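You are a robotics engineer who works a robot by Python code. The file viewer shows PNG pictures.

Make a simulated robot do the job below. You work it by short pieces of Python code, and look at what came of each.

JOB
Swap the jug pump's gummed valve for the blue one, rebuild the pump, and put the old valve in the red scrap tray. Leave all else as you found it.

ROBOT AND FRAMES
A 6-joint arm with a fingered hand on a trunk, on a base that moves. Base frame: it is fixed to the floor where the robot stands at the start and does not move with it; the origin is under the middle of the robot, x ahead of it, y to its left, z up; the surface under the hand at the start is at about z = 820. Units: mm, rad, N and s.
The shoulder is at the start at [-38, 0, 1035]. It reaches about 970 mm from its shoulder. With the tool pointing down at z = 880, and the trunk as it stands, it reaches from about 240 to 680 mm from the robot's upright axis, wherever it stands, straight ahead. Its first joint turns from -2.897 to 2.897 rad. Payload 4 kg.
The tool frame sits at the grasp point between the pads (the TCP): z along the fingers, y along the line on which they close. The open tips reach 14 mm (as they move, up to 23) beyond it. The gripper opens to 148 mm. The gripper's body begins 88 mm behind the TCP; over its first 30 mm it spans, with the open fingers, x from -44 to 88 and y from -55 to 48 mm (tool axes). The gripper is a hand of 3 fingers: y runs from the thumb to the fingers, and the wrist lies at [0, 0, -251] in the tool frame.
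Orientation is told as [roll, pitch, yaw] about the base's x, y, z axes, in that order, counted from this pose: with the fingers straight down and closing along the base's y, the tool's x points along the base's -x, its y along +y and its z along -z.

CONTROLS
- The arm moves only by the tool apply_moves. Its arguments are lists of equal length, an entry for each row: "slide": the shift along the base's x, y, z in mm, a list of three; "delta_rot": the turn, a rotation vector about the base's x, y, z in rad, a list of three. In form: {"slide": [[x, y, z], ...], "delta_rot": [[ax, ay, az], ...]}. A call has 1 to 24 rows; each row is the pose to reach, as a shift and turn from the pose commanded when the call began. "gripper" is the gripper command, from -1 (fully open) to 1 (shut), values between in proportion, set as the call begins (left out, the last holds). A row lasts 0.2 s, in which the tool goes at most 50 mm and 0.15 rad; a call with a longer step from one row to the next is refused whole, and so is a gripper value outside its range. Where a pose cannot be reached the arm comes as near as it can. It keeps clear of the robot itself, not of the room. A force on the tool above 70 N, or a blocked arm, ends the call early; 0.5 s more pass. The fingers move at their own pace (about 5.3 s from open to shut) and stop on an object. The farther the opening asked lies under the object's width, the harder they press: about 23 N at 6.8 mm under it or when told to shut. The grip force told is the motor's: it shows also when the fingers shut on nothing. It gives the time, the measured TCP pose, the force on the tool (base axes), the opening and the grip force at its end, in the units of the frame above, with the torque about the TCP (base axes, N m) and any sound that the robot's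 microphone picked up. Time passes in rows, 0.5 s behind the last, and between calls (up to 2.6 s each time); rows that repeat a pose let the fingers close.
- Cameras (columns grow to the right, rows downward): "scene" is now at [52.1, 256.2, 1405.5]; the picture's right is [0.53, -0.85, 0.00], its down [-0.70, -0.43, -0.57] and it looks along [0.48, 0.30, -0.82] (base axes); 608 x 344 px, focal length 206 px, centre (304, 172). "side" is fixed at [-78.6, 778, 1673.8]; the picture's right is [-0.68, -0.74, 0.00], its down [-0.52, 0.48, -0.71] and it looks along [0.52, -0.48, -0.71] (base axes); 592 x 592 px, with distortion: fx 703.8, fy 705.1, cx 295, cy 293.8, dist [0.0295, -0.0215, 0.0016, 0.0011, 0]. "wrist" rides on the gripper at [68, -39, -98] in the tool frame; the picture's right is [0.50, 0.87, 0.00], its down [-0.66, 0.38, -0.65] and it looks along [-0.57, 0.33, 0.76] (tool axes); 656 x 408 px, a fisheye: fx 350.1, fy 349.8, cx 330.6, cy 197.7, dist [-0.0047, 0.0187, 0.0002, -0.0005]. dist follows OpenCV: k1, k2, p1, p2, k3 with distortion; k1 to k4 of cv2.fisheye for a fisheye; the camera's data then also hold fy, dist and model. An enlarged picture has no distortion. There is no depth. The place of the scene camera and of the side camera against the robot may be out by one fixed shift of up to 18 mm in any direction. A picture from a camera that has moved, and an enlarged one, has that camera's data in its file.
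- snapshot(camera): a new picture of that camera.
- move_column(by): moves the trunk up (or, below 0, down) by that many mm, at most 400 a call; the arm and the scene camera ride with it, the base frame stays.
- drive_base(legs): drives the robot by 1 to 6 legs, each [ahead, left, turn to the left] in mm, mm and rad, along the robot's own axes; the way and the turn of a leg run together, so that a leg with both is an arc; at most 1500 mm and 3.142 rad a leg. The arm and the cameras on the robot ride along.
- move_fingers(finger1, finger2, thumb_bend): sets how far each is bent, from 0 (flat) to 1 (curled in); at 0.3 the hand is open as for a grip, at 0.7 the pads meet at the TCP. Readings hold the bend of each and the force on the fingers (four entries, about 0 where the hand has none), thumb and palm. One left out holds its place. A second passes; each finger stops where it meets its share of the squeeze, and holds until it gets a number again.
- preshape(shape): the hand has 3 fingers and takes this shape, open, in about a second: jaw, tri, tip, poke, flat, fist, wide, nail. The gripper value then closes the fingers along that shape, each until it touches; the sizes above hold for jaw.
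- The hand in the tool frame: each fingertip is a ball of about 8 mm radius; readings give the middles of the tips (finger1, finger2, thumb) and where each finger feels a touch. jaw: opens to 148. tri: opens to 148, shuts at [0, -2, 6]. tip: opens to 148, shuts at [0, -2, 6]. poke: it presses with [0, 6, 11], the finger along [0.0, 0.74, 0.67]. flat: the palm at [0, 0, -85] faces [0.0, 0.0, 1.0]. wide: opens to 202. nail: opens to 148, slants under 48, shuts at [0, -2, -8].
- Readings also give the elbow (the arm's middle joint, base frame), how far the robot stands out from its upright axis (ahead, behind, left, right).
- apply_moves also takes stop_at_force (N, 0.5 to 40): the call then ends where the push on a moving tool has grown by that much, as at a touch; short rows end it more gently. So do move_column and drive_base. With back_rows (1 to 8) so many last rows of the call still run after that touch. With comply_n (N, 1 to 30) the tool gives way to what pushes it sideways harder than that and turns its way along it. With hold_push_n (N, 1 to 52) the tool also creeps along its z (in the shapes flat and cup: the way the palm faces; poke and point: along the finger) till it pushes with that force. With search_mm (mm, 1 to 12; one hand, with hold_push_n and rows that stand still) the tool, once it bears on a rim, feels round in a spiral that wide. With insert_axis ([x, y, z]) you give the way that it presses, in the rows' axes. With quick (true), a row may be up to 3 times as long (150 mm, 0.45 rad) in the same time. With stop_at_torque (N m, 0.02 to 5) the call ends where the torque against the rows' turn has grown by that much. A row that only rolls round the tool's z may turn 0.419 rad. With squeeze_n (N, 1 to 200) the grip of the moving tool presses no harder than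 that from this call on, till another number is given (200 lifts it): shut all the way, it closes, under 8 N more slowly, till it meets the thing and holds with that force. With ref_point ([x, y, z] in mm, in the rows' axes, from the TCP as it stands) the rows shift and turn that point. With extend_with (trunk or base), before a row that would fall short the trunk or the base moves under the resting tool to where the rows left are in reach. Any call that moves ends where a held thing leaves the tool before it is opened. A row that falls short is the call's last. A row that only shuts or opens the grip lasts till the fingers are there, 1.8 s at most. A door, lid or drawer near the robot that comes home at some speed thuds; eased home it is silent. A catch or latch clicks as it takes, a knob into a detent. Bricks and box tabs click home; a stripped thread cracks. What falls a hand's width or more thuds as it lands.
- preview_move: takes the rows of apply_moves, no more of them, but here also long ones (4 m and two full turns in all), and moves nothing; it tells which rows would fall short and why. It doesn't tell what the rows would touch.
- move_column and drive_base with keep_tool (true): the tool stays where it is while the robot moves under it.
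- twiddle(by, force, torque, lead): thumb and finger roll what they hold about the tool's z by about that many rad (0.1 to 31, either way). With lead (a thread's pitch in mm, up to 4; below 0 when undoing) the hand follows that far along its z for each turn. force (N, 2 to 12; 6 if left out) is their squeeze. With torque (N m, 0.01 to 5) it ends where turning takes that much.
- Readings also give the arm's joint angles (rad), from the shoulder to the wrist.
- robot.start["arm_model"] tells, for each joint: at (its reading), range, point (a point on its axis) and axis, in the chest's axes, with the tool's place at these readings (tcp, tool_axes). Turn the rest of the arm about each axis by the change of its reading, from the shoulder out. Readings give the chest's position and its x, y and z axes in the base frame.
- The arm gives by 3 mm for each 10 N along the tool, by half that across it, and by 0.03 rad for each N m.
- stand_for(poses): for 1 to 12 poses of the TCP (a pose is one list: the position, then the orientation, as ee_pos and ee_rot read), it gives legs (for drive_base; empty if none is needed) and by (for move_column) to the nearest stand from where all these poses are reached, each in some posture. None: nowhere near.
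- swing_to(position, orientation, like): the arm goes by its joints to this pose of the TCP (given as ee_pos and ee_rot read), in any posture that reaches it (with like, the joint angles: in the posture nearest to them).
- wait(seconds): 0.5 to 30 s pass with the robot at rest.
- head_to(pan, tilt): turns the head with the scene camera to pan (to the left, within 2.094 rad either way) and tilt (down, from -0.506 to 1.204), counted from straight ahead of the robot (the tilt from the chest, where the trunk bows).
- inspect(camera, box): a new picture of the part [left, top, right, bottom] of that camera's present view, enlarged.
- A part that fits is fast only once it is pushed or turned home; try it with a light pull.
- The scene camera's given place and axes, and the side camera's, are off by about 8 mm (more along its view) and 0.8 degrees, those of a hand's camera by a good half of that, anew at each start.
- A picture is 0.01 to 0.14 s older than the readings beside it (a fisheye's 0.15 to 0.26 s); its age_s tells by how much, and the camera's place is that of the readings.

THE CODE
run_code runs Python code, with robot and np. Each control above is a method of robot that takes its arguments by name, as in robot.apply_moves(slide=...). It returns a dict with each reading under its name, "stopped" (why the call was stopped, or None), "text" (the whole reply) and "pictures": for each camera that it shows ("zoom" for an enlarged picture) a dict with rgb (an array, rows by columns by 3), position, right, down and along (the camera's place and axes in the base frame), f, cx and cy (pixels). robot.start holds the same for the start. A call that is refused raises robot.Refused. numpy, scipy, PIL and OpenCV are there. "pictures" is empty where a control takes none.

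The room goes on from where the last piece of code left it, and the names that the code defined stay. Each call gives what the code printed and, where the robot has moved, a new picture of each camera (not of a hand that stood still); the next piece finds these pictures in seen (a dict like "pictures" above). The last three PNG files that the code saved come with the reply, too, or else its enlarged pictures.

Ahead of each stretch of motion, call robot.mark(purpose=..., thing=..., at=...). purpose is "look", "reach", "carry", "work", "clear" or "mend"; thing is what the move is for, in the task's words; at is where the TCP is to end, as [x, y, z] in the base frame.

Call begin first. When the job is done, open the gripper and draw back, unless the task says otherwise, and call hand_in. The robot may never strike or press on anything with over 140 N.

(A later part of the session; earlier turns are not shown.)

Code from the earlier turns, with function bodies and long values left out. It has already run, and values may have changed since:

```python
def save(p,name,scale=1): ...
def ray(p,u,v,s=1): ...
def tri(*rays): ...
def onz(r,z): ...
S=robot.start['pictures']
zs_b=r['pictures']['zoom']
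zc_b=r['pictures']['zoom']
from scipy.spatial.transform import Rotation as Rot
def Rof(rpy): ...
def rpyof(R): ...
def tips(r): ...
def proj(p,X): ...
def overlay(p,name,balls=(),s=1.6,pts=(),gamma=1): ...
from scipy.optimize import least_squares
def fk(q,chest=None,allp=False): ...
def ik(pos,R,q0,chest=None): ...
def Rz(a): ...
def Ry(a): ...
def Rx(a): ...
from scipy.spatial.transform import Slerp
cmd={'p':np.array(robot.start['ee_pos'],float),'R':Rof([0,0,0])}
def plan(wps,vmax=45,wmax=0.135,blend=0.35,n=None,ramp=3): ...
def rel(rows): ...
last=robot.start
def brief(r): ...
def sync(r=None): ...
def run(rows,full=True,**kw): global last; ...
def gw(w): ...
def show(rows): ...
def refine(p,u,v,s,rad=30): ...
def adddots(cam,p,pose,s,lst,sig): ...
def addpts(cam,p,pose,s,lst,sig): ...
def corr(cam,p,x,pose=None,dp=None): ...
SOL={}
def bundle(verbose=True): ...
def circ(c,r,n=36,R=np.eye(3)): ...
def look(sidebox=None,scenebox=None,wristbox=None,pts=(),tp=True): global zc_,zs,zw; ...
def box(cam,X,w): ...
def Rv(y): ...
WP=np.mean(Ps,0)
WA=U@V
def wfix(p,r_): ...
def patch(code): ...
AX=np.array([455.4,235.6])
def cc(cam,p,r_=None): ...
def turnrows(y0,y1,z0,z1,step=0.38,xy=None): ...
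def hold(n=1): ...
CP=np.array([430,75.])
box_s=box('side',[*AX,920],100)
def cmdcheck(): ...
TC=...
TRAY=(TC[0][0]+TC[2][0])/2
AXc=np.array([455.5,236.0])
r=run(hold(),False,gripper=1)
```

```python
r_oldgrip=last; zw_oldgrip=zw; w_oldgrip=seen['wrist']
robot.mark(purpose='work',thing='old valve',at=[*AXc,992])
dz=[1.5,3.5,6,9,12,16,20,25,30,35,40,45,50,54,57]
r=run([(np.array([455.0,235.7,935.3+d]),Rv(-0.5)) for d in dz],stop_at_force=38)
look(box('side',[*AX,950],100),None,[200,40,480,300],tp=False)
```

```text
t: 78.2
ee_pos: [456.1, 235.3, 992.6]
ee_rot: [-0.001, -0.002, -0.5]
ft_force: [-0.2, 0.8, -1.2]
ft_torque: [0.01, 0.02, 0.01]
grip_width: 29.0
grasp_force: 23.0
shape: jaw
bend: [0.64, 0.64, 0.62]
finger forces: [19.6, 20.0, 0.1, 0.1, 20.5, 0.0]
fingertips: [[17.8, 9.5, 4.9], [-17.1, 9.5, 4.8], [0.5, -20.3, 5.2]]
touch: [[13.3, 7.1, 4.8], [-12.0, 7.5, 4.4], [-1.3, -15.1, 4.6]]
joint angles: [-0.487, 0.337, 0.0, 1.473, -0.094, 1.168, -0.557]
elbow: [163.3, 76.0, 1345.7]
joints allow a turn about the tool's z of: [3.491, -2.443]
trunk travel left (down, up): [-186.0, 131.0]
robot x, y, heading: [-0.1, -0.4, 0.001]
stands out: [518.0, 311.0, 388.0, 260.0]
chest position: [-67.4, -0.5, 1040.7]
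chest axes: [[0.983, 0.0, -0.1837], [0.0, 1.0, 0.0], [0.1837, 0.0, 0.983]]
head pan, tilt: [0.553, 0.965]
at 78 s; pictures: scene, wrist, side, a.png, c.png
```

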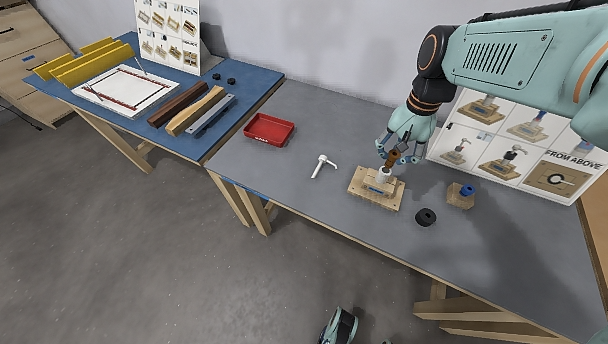

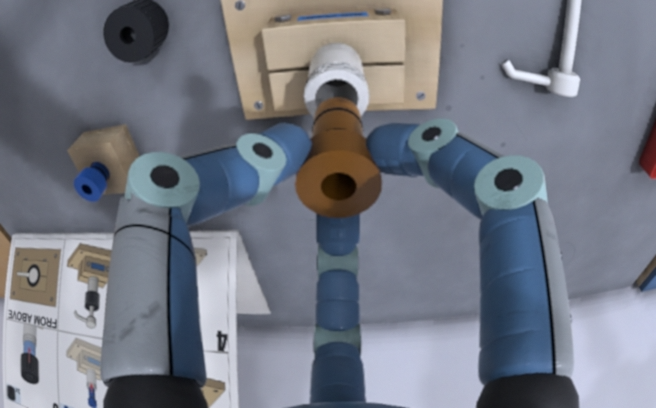

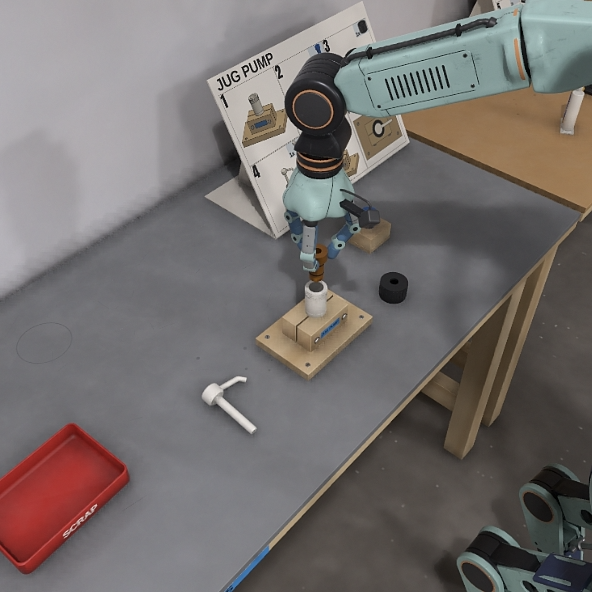

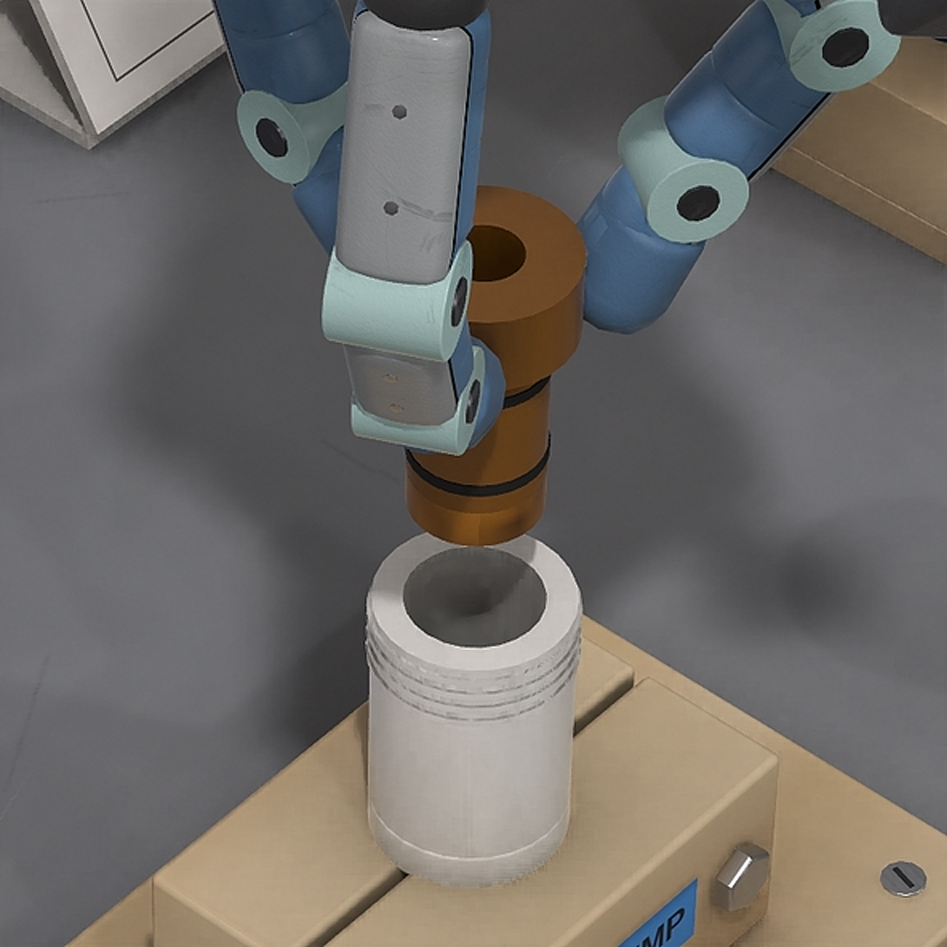

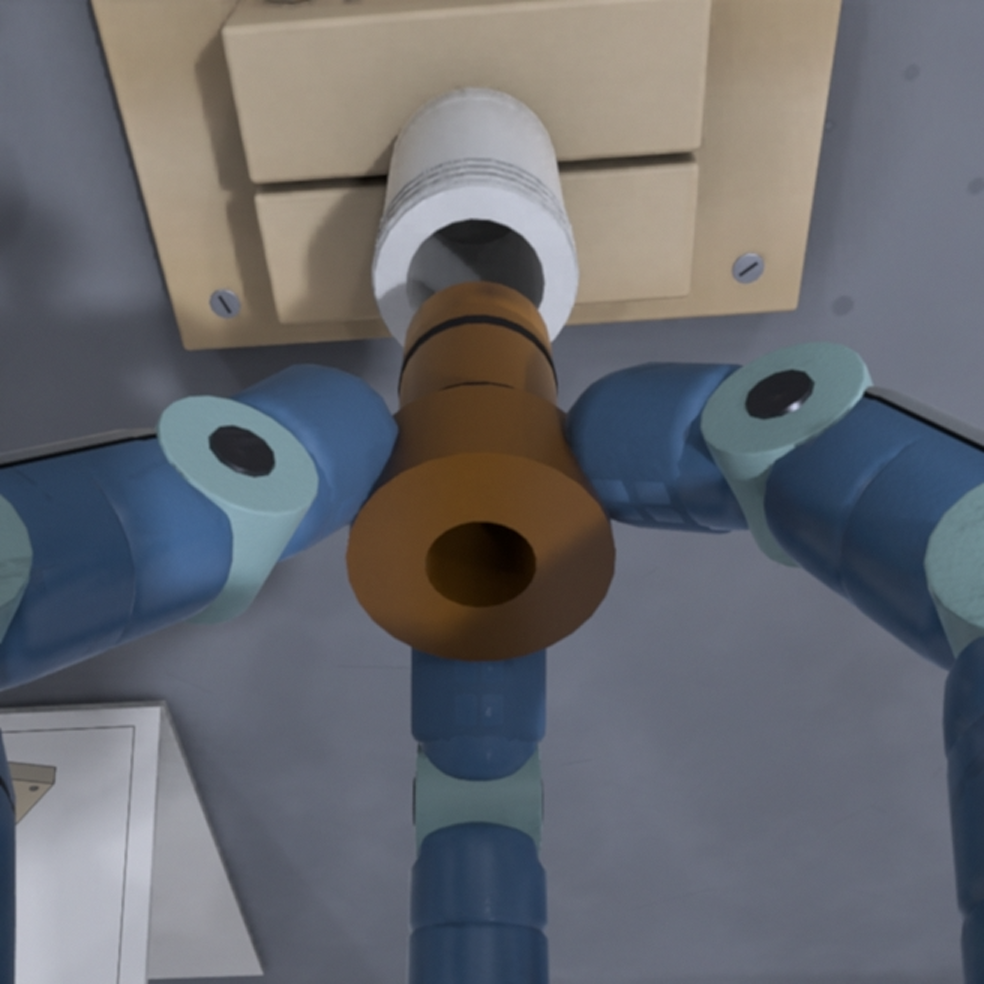

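```python
r_oldout=last; zw_oldout=zw; zs_oldout=zs; w_oldout=seen['wrist']; box_s2=box('side',[*AX,950],100)
zw_blue=robot.inspect(camera='wrist',box=[50,110,160,220])['pictures']['zoom']
az=np.radians(65); Rt=Rz(az)@Ry(-np.radians(45))@Rz(-az)@Rv(0.61)
PT=np.array([490,695,821+7.5])-47*Rt[:,2]; print(PT,Rt[:,2])
sl=Slerp([0,1],Rot.from_matrix([cmd['R'],Rt]))
rows=plan([(cmd['p']+[2,30,8],sl(0.05).as_matrix()),(PT+[-3,-25,95],Rt),(PT+[0,0,12],Rt)],vmax=42,blend=0.6)
pv=robot.preview_move(**rel(rows))['text']; print(len(rows),pv)
if 'every row is in reach' in pv:
    robot.mark(purpose='carry',thing='old valve',at=PT.tolist())
    r=run(rows,False)
    r=run([(PT+[0,0,d],Rt) for d in (8,5,2.5,0.5,-1,-2.5,-4,-5.5)],stop_at_force=2.5)
look([0,400,170,570],[215,85,335,153],None,tp=False)
```

```text
[475.95469678 664.87975004 861.73401872] [ 0.29883624  0.64085638 -0.70710678]
14 every row is in reach
fingertips at the last pose, as now bent (base frame): [[458.0, 669.0, 863.0], [483.0, 681.0, 884.0], [490.0, 655.0, 863.0]]
stopped None; t 81.4; ee_pos [474.9, 666.2, 873.0]; ee_rot [0.46, -0.654, 0.448]; ft_force [0.0, -0.5, -0.1]; ft_torque [0.0, -0.03, 0.01]; grip_width 28.7; grasp_force 22.6; finger forces [19.0, 20.7, 0.0, 0.0, 20.1, 0.1]; fingertips [[16.8, 10.9, 5.0], [-17.1, 9.5, 4.8], [0.5, -20.3, 5.2]]; joint angles [-0.871, 0.955, 0.0, 0.988, 0.262, 0.34, -1.585]; 
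t: 82.9
ee_pos: [474.4, 665.1, 864.7]
ee_rot: [0.46, -0.657, 0.449]
ft_force: [0.0, 0.1, 1.8]
ft_torque: [0.01, 0.01, 0.0]
grip_width: 28.6
grasp_force: 23.1
shape: jaw
bend: [0.64, 0.64, 0.62]
finger forces: [19.8, 21.3, 0.1, 0.1, 20.9, 0.0]
fingertips: [[17.1, 9.9, 4.9], [-17.1, 9.5, 4.8], [0.5, -20.3, 5.2]]
touch: [[12.9, 6.9, 5.5], [-13.1, 7.6, 4.7], [-0.9, -15.3, 4.9]]
joint angles: [-0.867, 0.962, 0.0, 0.997, 0.281, 0.326, -1.606]
elbow: [204.4, 252.4, 1172.9]
joints allow a turn about the tool's z of: [4.538, -1.396]
trunk travel left (down, up): [-186.0, 131.0]
robot x, y, heading: [-0.1, -0.4, 0.001]
stands out: [512.0, 311.0, 698.0, 260.0]
chest position: [-67.5, -0.6, 1040.7]
chest axes: [[0.983, 0.0, -0.1836], [0.0, 1.0, 0.0001], [0.1836, -0.0001, 0.983]]
head pan, tilt: [0.553, 0.965]
stopped in row 5: the force on the tool changed by as much as was asked; the commanded pose now lies on the row's line, as far along as the tool got
at 83 s; pictures: scene, wrist, side, a.png, b.png
```

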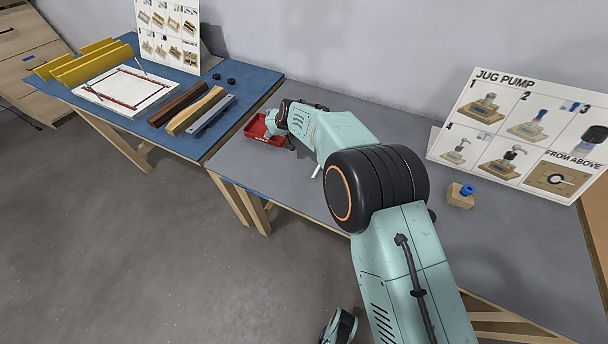

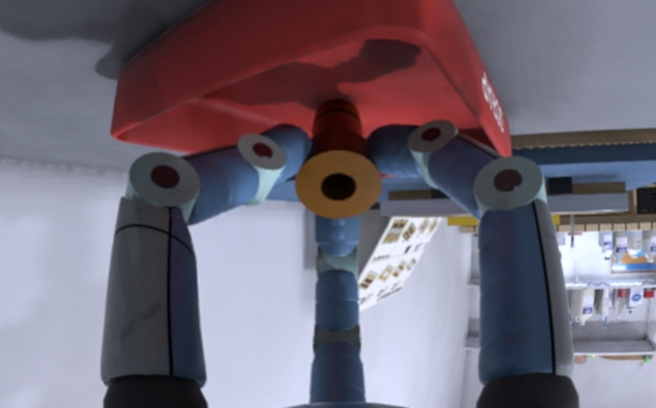

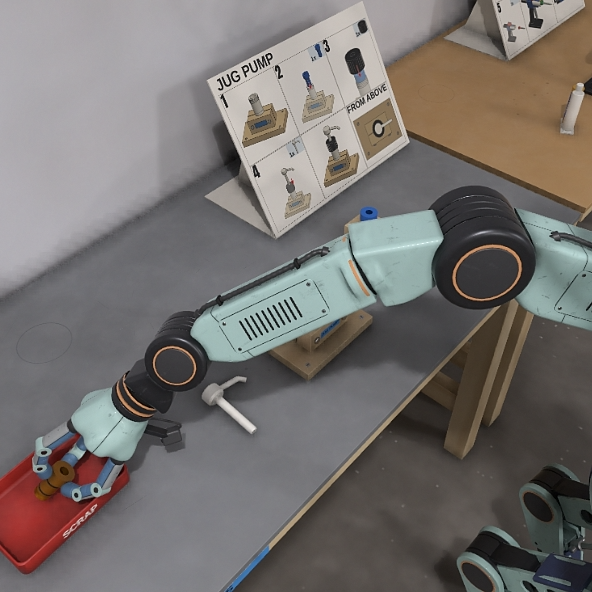

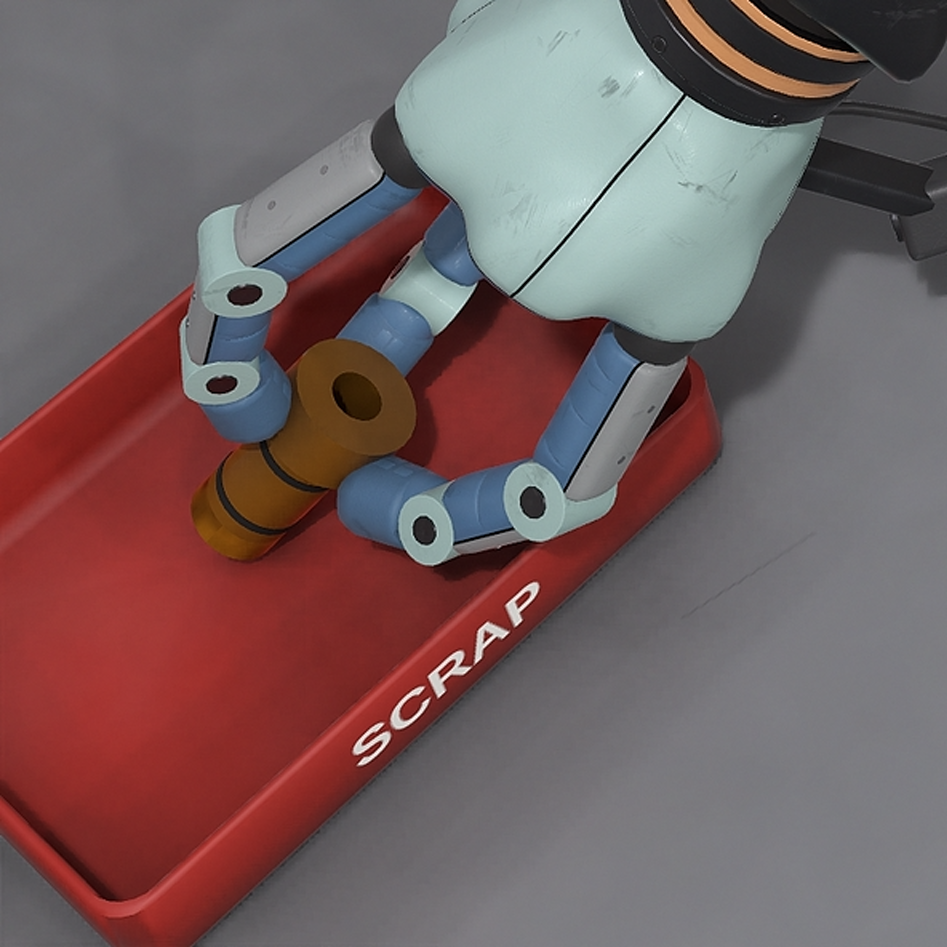

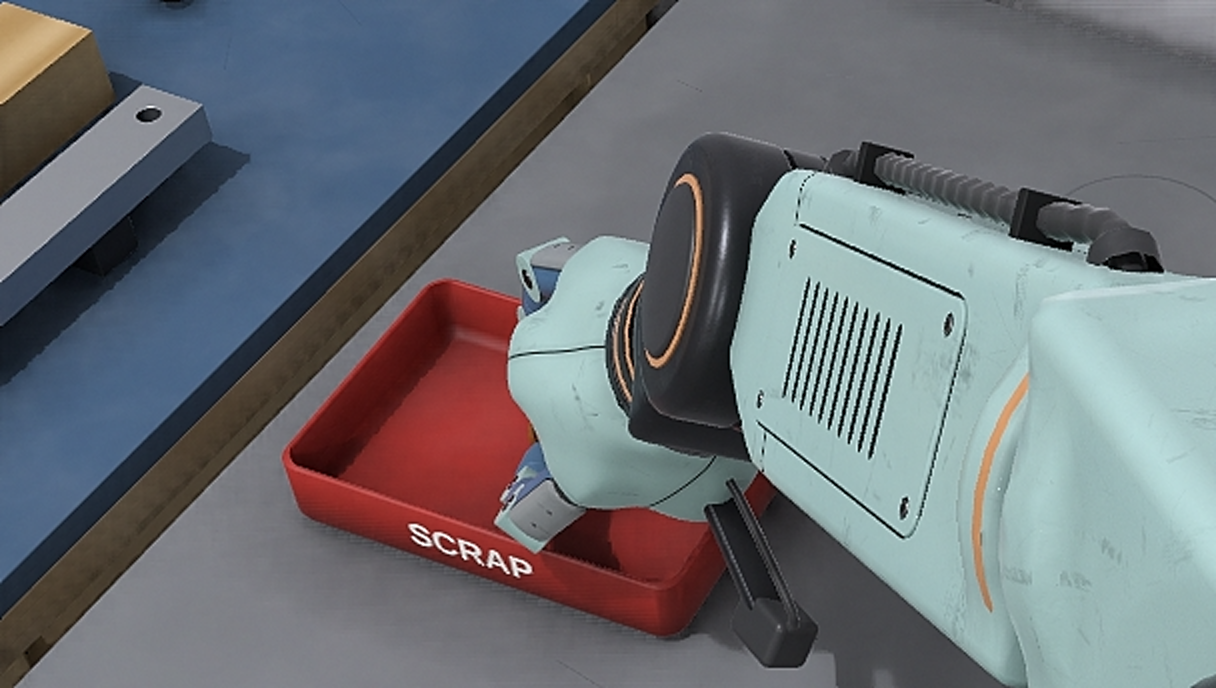

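```python
cmd['R']=Rt; c=cmdcheck(); print(c); cmd['p']=np.array([PT[0],PT[1],c[2]])
BV=tri(ray(cc('side',zs_b),469,307,1.6),ray(cc('scene',zc_b),694,273,2),ray(cc('wrist',w_oldgrip,r_oldgrip),57,234),ray(cc('wrist',w_oldout,r_oldout),86,189),ray(cc('wrist',S['wrist'],robot.start),718,496,2)); print(BV); BV=BV[0]
robot.mark(purpose='clear',thing='old valve',at=(cmd['p']+[0,-20,90]).tolist())
p=cmd['p'].copy()
r=run([(p+np.array([4,0,4])*k/4,Rt) for k in (1,2,3,4)],False,gripper=gw(48))
robot.mark(purpose='reach',thing='blue valve',at=[BV[0],BV[1],908])
sl=Slerp([0,1],Rot.from_matrix([Rt,Rv(-0.7)]))
rows=plan([(p+[0,-25,100],Rt),([525,300,1015],sl(0.7).as_matrix()),([BV[0],BV[1]+5,1000],Rv(-0.7)),([BV[0],BV[1],908],Rv(-0.7))],vmax=46,blend=0.5)
print(len(rows)); r=run(rows,False)
M=circ(BV,16)+circ(BV,6.5)
look(box('side',BV+[0,0,10],100),[215,95,325,157],[200,0,480,260],pts=M)
```

```text
[475.8 665.7 864.7]
(array([557.7,   4.7, 881.2]), [1.6, 0.2, 1.4, 1.1, 1.6])
stopped None; t 84.2; ee_pos [480.0, 665.8, 868.0]; ee_rot [0.461, -0.654, 0.45]; ft_force [0.4, -0.3, 0.5]; ft_torque [0.01, -0.01, 0.02]; grip_width 50.1; grasp_force 0.1; finger forces [0.1, 0.1, 0.0, 0.0, 0.1, 0.0]; fingertips [[27.5, 15.9, 5.7], [-28.1, 16.0, 5.5], [0.2, -32.3, 5.3]]; joint angles [-0.862, 0.969, 0.0, 0.97, 0.276, 0.347, -1.602]; 
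20
stopped None; t 88.7; ee_pos [559.0, 3.6, 908.9]; ee_rot [0.0, 0.001, -0.702]; ft_force [-0.4, 0.7, -0.4]; ft_torque [0.0, -0.02, -0.01]; grip_width 46.9; grasp_force 0.1; finger forces [0.1, 0.0, 0.0, 0.0, 0.0, 0.1]; fingertips [[27.3, 15.6, 4.8], [-28.1, 16.0, 5.5], [0.3, -32.3, 6.2]]; joint angles [-0.007, 0.534, 0.0, 1.353, 0.0, 1.072, -0.862];
at 89 s; pictures: scene, wrist, side, a.png, b.png, c.png
```

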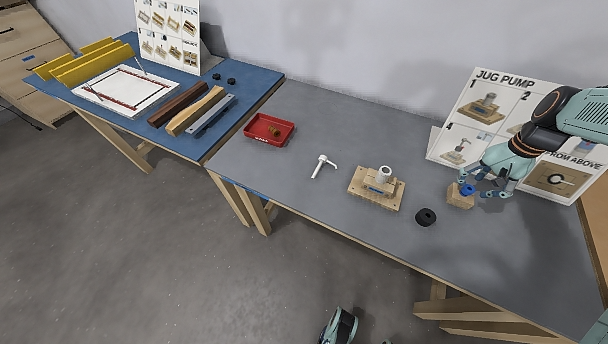

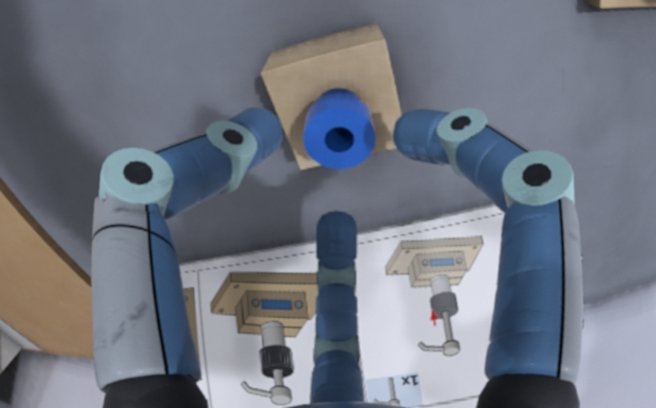

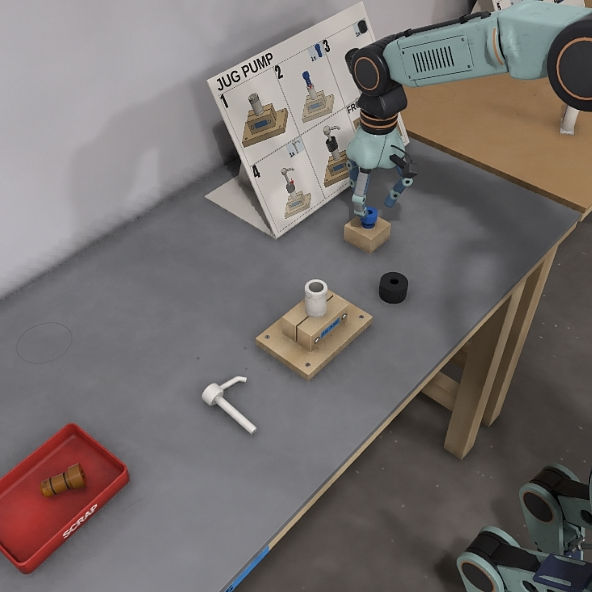

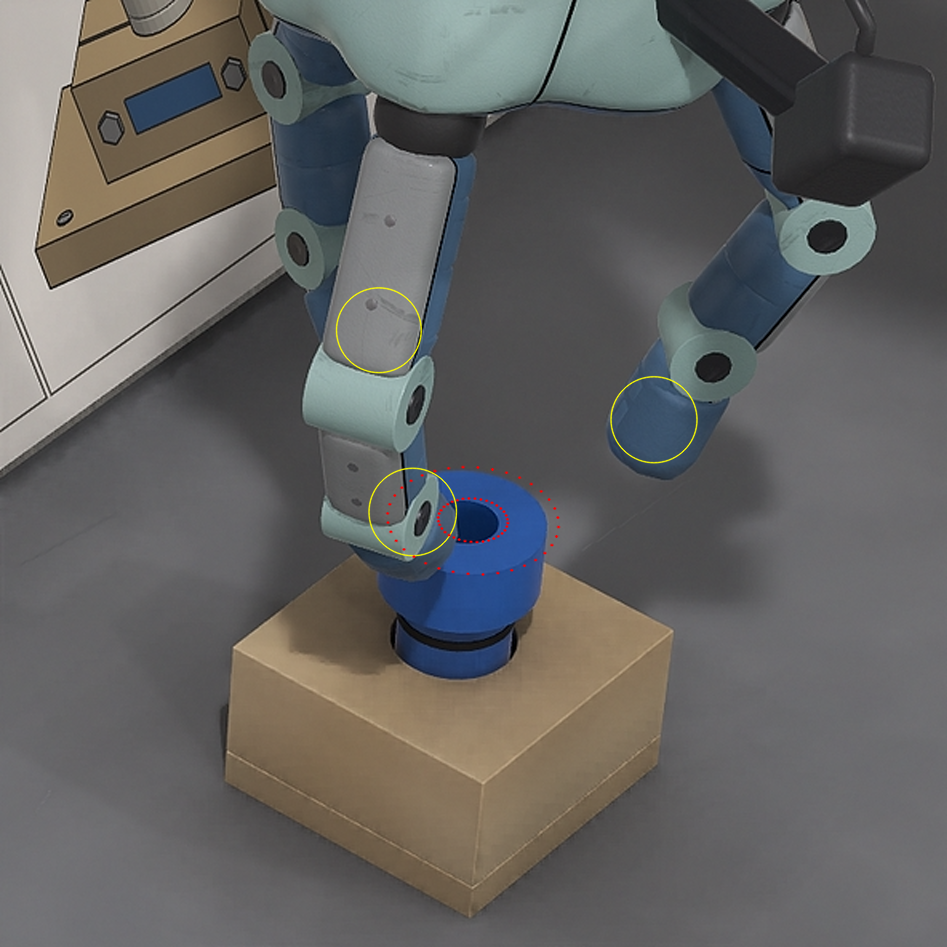

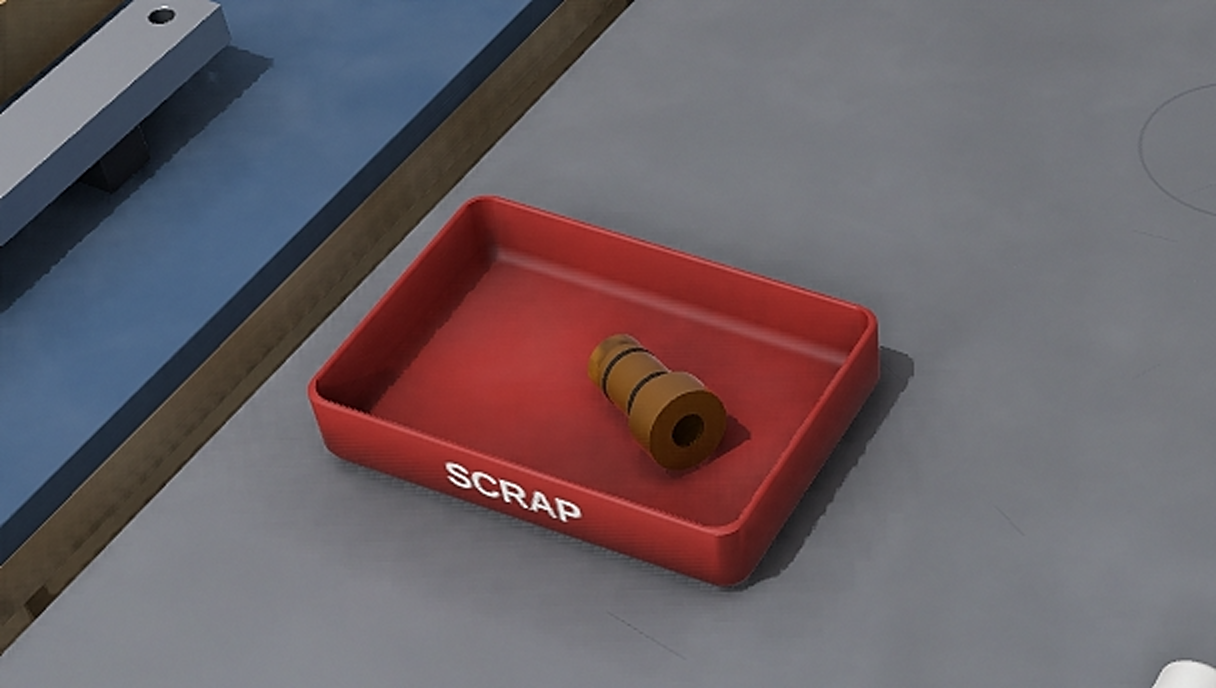

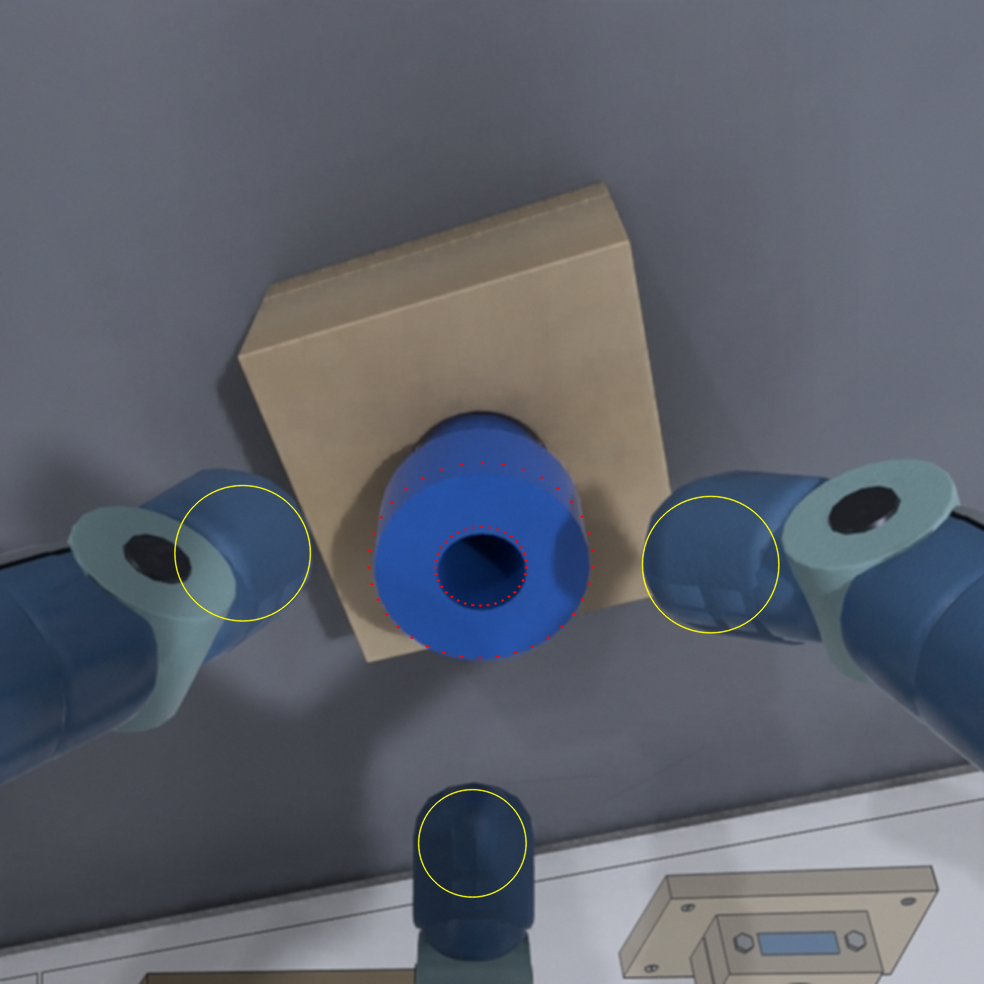

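```python
B2=tri(ray(cc('side',zs),464,522,1.6),ray(cc('scene',zc_b),694,273,2),ray(cc('wrist',zw),482,572,1.5)); print(B2)
off=cmd['p']-np.array(last['ee_pos']); print(off)
GB=B2[0]+0.6*off+[0,0,-2.2]; print(GB)
robot.mark(purpose='reach',thing='blue valve',at=GB.tolist())
r=run(plan([(GB,Rv(-0.7))],vmax=11),False)
r=run(hold(),False,gripper=1)
look(box('side',BV+[0,0,10],100),None,[200,40,480,300],tp=False)
```

```text
(array([559.7,   4.4, 879.2]), [0.2, 0.4, 0.2])
[-1.3  1.1 -0.9]
[558.92   5.06 876.46]
stopped None; t 90.2; ee_pos [559.5, 7.7, 875.9]; ee_rot [0.0, 0.001, -0.702]; ft_force [0.7, -1.2, 0.3]; ft_torque [-0.04, -0.01, 0.03]; grip_width 46.9; grasp_force 0.0; finger forces [0.1, 0.0, 0.1, 0.0, 0.0, 0.0]; fingertips [[27.3, 15.6, 4.8], [-28.1, 16.0, 5.5], [0.3, -32.3, 6.2]]; joint angles [-0.01, 0.574, 0.0, 1.382, -0.002, 1.0, -0.857]; 
stopped None; t 91.6; ee_pos [559.9, 8.0, 875.8]; ee_rot [0.0, -0.001, -0.702]; ft_force [0.6, -0.5, 0.0]; ft_torque [0.01, -0.03, -0.01]; grip_width 23.1; grasp_force 16.2; finger forces [14.3, 15.3, 0.0, 0.0, 14.5, 0.1]; fingertips [[16.9, 10.5, 6.3], [-17.2, 10.0, 5.5], [0.3, -18.0, 5.6]]; joint angles [-0.012, 0.576, 0.0, 1.381, -0.002, 1.0, -0.857];
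at 92 s; pictures: scene, wrist, side, a.png, c.png
```

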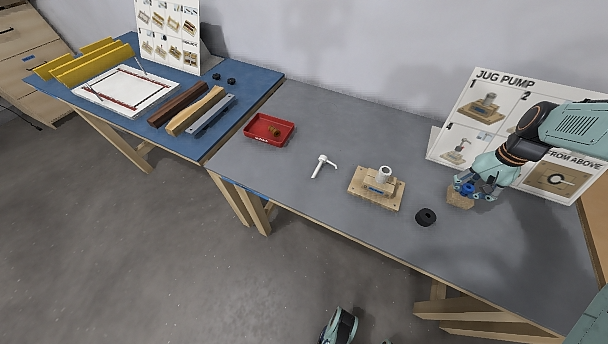

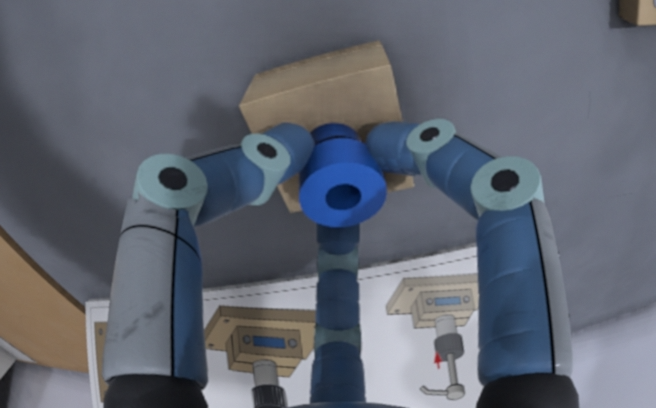

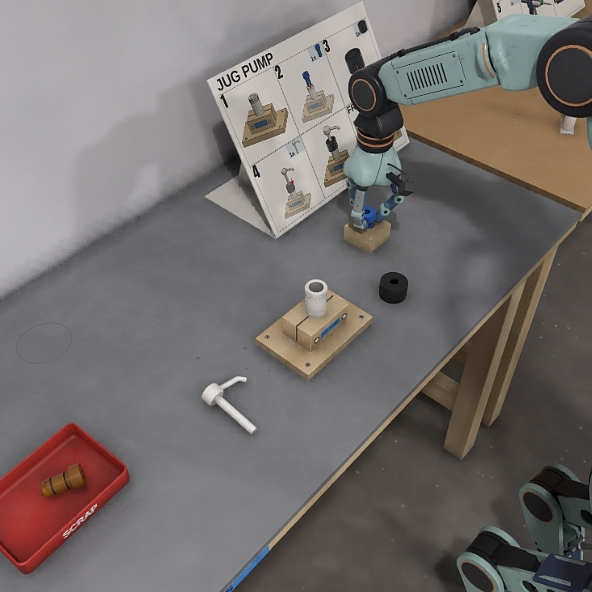

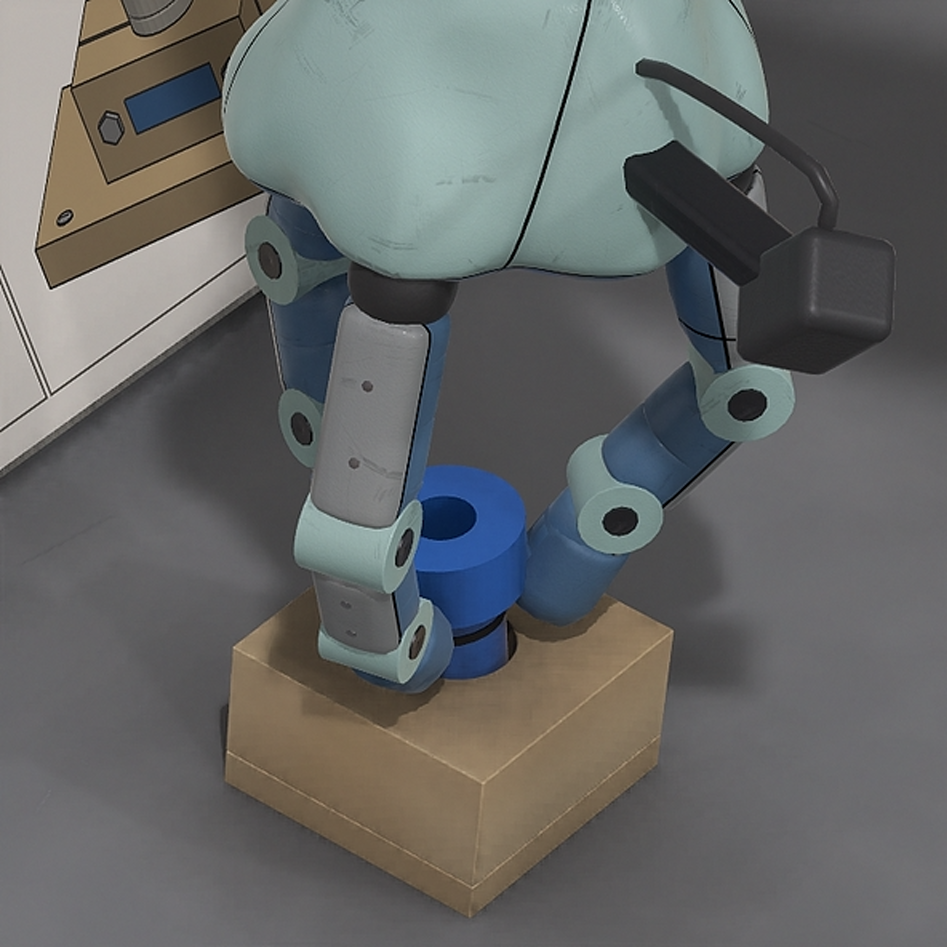

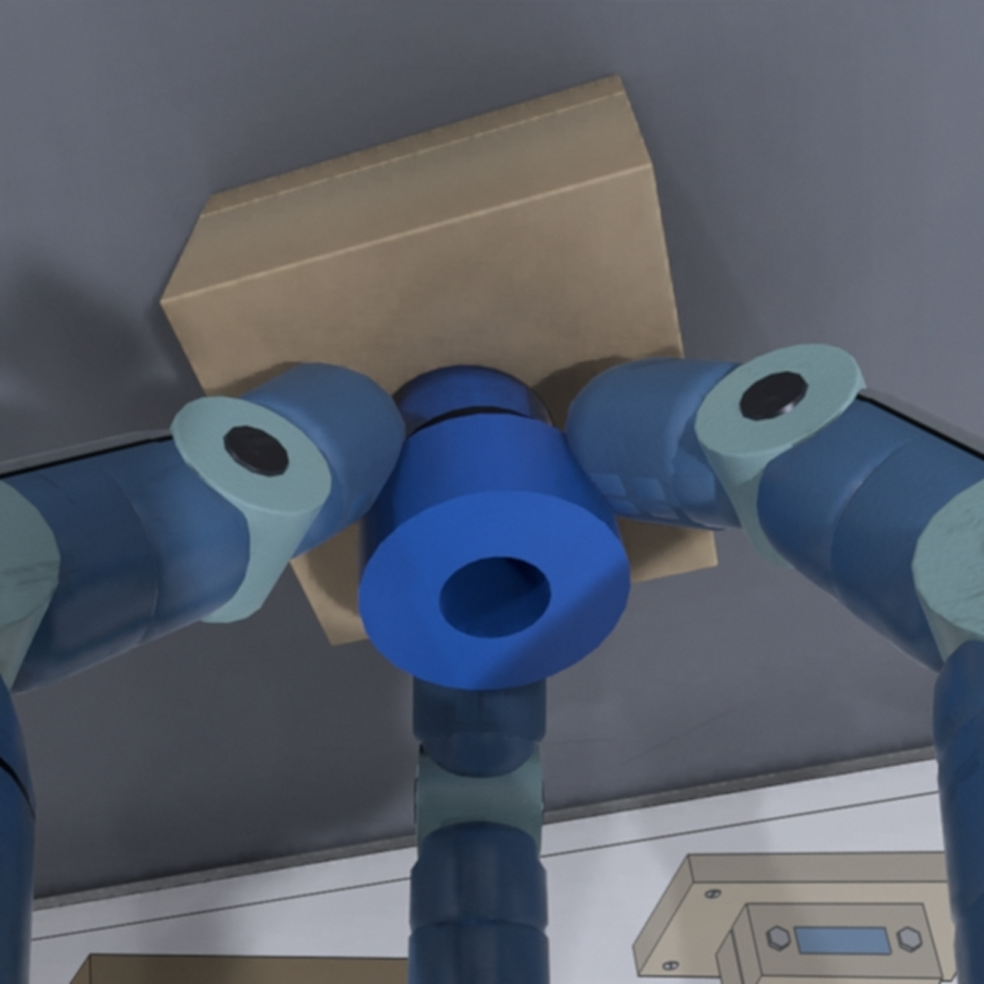

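```python
def toolray(p,u,v,s):
    q=corr('wrist',dict(p,position=WP,right=WA[:,0],down=WA[:,1],along=WA[:,2]),SOL['wrist']); return ray(q,u,v,s)
def toolcam(p): return corr('wrist',dict(p,position=WP,right=WA[:,0],down=WA[:,1],along=WA[:,2]),SOL['wrist'])
print('old top',tri(toolray(zw_oldout,481,563,1.5),(np.zeros(3),np.array([0,0,1.]))))
X=tri(ray(cc('side',zs),444,517,1.6),ray(cc('wrist',zw),495,597,1.5)); print(X, Rof(last['ee_rot']).T@(X[0]-last['ee_pos']))
def fitcirc(cam,pts,s,rad,x0):
    rs=[ray(cam,u,v,s) for u,v in pts]
    def f(x):
        n=np.array([x[3],x[4],1]); n/=np.linalg.norm(n)
        return [np.linalg.norm(o+d*((x[:3]-o)@n)/(d@n)-x[:3])-rr for (o,d),rr in zip(rs,rad)]
    s_=least_squares(f,x0); return s_.x.round(3),np.abs(s_.fun).max().round(2)
print(fitcirc(toolcam(zw_oldout),[(347,556),(615,556),(481,453),(481,661),(426,563),(536,563),(481,521),(481,607)],1.5,[15.5]*4+[6.4]*4,[0,0,0,0,0]))
print(cmdcheck(),cmd['p'],last['text'])
```

```text
old top (array([ 0.1,  0.1, -2.9]), [0.2, 0.2])
(array([560.9,   9.7, 883.2]), [0.5, 0.5]) [ 0.32681595  1.94378486 -7.40033052]
(array([ 0.07 ,  0.32 , -3.26 , -0.011, -0.015]), np.float64(0.04))
[558.8   5.7 875.8] [558.92   5.06 876.46] t: 91.6
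ee_pos: [559.9, 8.0, 875.8]
ee_rot: [0.0, -0.001, -0.702]
ft_force: [0.6, -0.5, 0.0]
mean force: [0.01, -0.13, -0.19]
ft_torque: [0.01, -0.03, -0.01]
grip_width: 23.1
grasp_force: 16.2
shape: jaw
bend: [0.64, 0.63, 0.64]
finger forces: [14.3, 15.3, 0.0, 0.0, 14.5, 0.1]
fingertips: [[16.9, 10.5, 6.3], [-17.2, 10.0, 5.5], [0.3, -18.0, 5.6]]
touch: [[13.2, 8.1, 4.7], [-13.5, 7.4, 5.6], [-0.2, -14.0, 4.8]]
joint angles: [-0.012, 0.576, 0.0, 1.381, -0.002, 1.0, -0.857]
elbow: [247.4, 2.6, 1279.7]
joints allow a turn about the tool's z of: [3.84, -2.094]
trunk travel left (down, up): [-186.0, 131.0]
robot x, y, heading: [-0.1, -0.4, 0.001]
stands out: [622.0, 311.0, 388.0, 260.0]
chest position: [-67.3, -0.5, 1040.7]
chest axes: [[0.983, 0.0, -0.1838], [0.0, 1.0, 0.0], [0.1838, 0.0, 0.983]]
head pan, tilt: [0.553, 0.965]
at 92 s; pictures: scene, wrist, side
```

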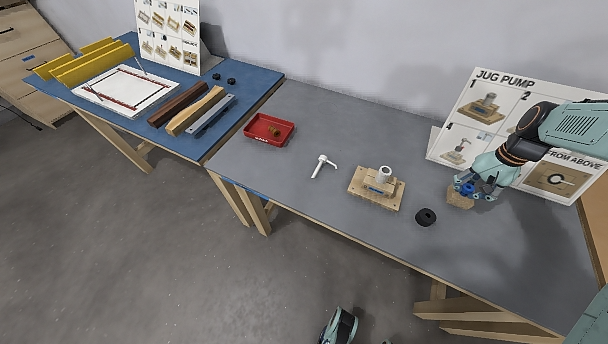

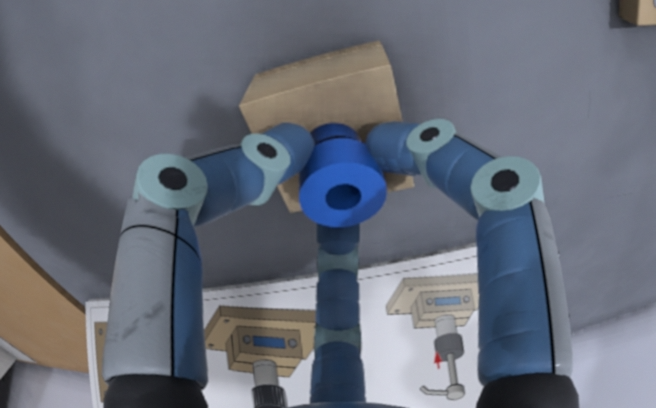

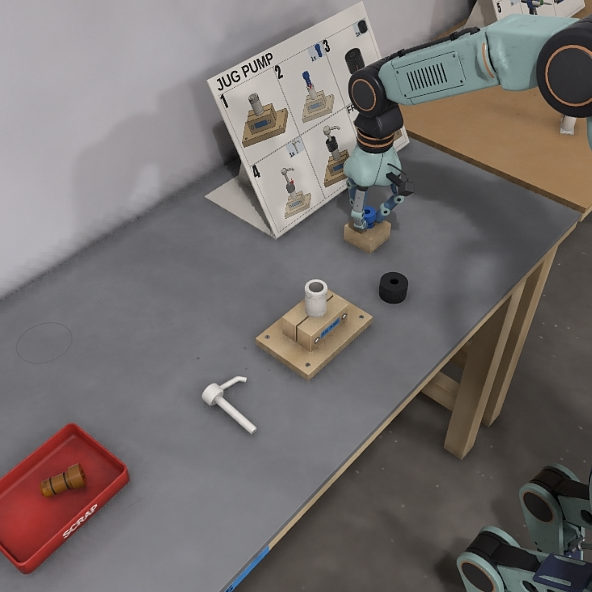

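```python
GB2=cmd['p']+[-0.2,-3.2,1.8]
robot.mark(purpose='mend',thing='blue valve',at=GB2.tolist())
p=cmd['p'].copy()
r=run([(p+(GB2-p)*np.array([k,k,k**3]),cmd['R']) for k in (0.35,0.7,1,1)],False,gripper=gw(42))
look(box('side',BV+[0,0,10],100),None,[200,40,480,300],tp=False)
overlay(toolcam(zw),'c.png',[],1.5,pts=circ([0,0,-1.5],15.6)+circ([0,0,-1.5],6.4)+circ([0,0,12.5],15.6))
```

```text
stopped None; t 92.8; ee_pos [559.9, 4.1, 878.9]; ee_rot [0.0, 0.001, -0.702]; ft_force [-0.8, -0.3, 0.1]; ft_torque [0.0, 0.02, -0.02]; grip_width 43.0; grasp_force 0.1; finger forces [0.1, 0.1, 0.0, 0.0, 0.0, 0.0]; fingertips [[25.6, 14.8, 5.8], [-25.0, 14.9, 6.1], [0.1, -29.6, 6.7]]; joint angles [-0.005, 0.572, 0.0, 1.381, 0.0, 1.005, -0.864];
at 93 s; pictures: scene, wrist, side, a.png, c.png
```

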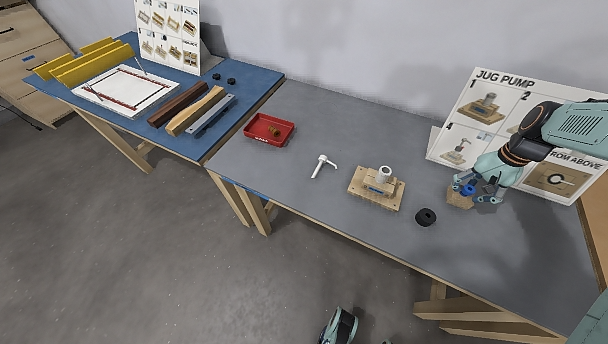

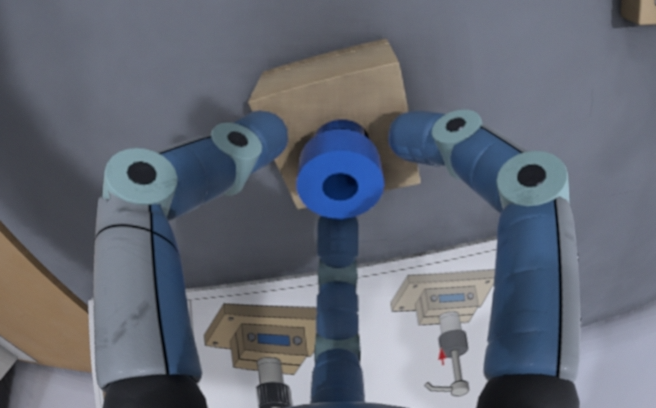

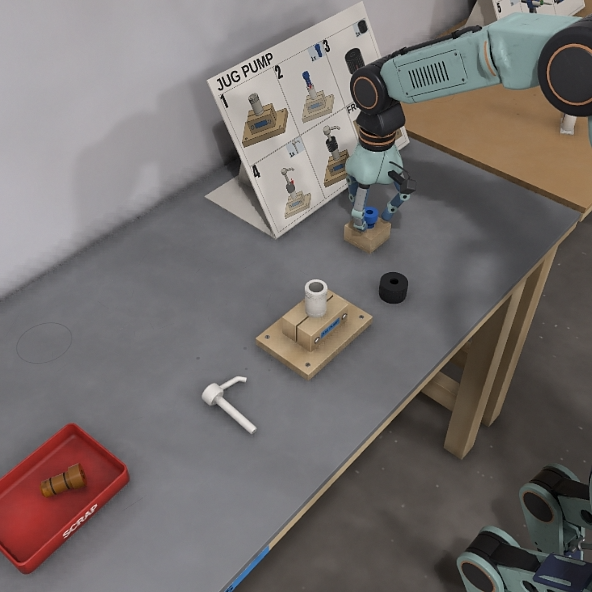

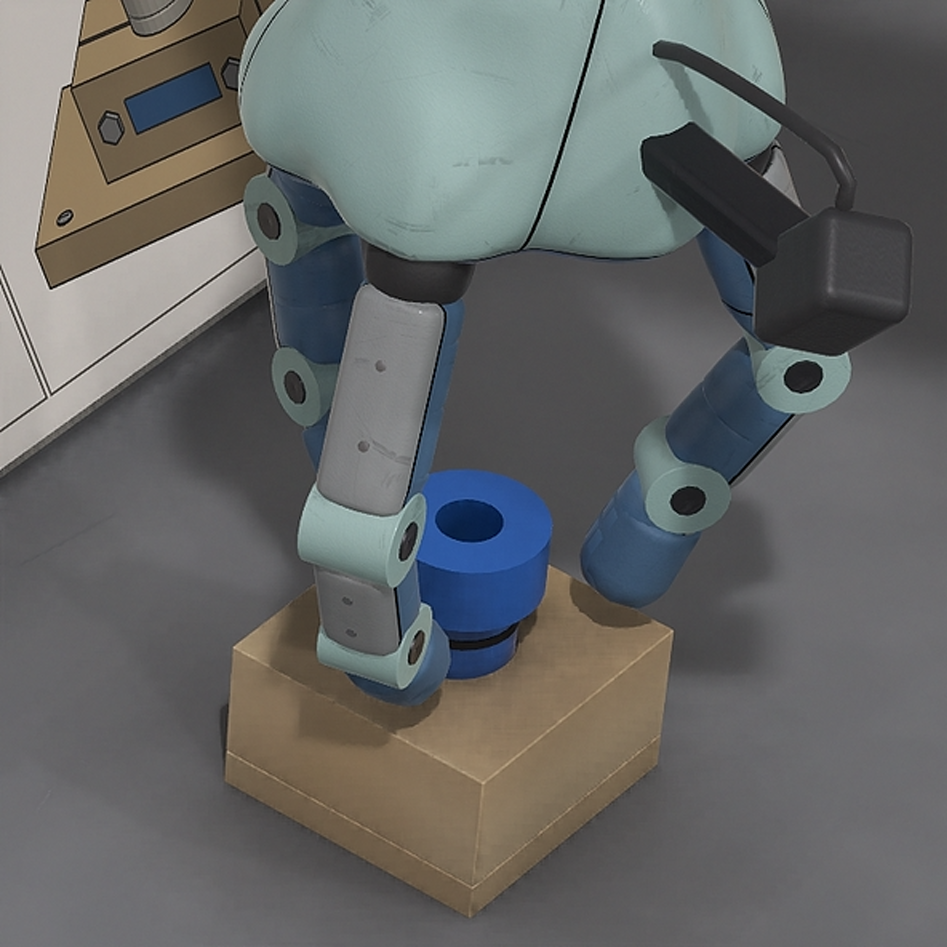

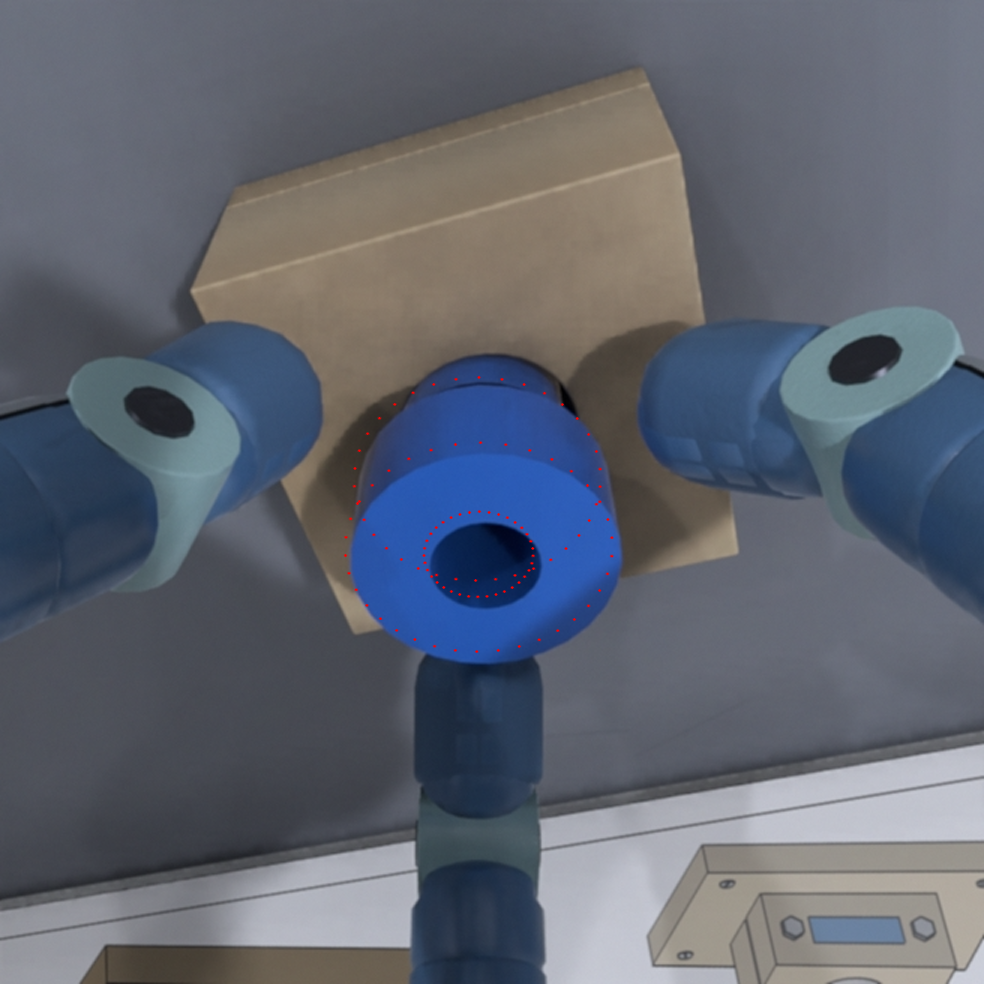

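```python
GB3=cmd['p']+[0.1,0.6,1.6]
robot.mark(purpose='mend',thing='blue valve',at=GB3.tolist())
r=run([(GB3,cmd['R'])]*5,False,gripper=1)
look(None,None,[200,40,480,300],tp=False)
overlay(toolcam(zw),'c.png',[],1.5,pts=circ([0,0,-3],15.6)+circ([0,0,-3],6.4)+circ([0,0,11],15.6))
```

```text
stopped None; t 94.2; ee_pos [559.1, 3.4, 879.0]; ee_rot [0.0, 0.001, -0.702]; ft_force [0.2, -1.2, -0.5]; ft_torque [0.01, 0.0, 0.02]; grip_width 26.8; grasp_force 23.1; finger forces [21.3, 20.7, 0.1, 0.0, 21.5, 0.0]; fingertips [[18.3, 9.8, 4.9], [-16.6, 9.5, 5.8], [-0.1, -17.8, 4.6]]; joint angles [-0.007, 0.572, 0.0, 1.375, 0.0, 1.011, -0.862];
at 94 s; pictures: scene, wrist, side, c.png
```

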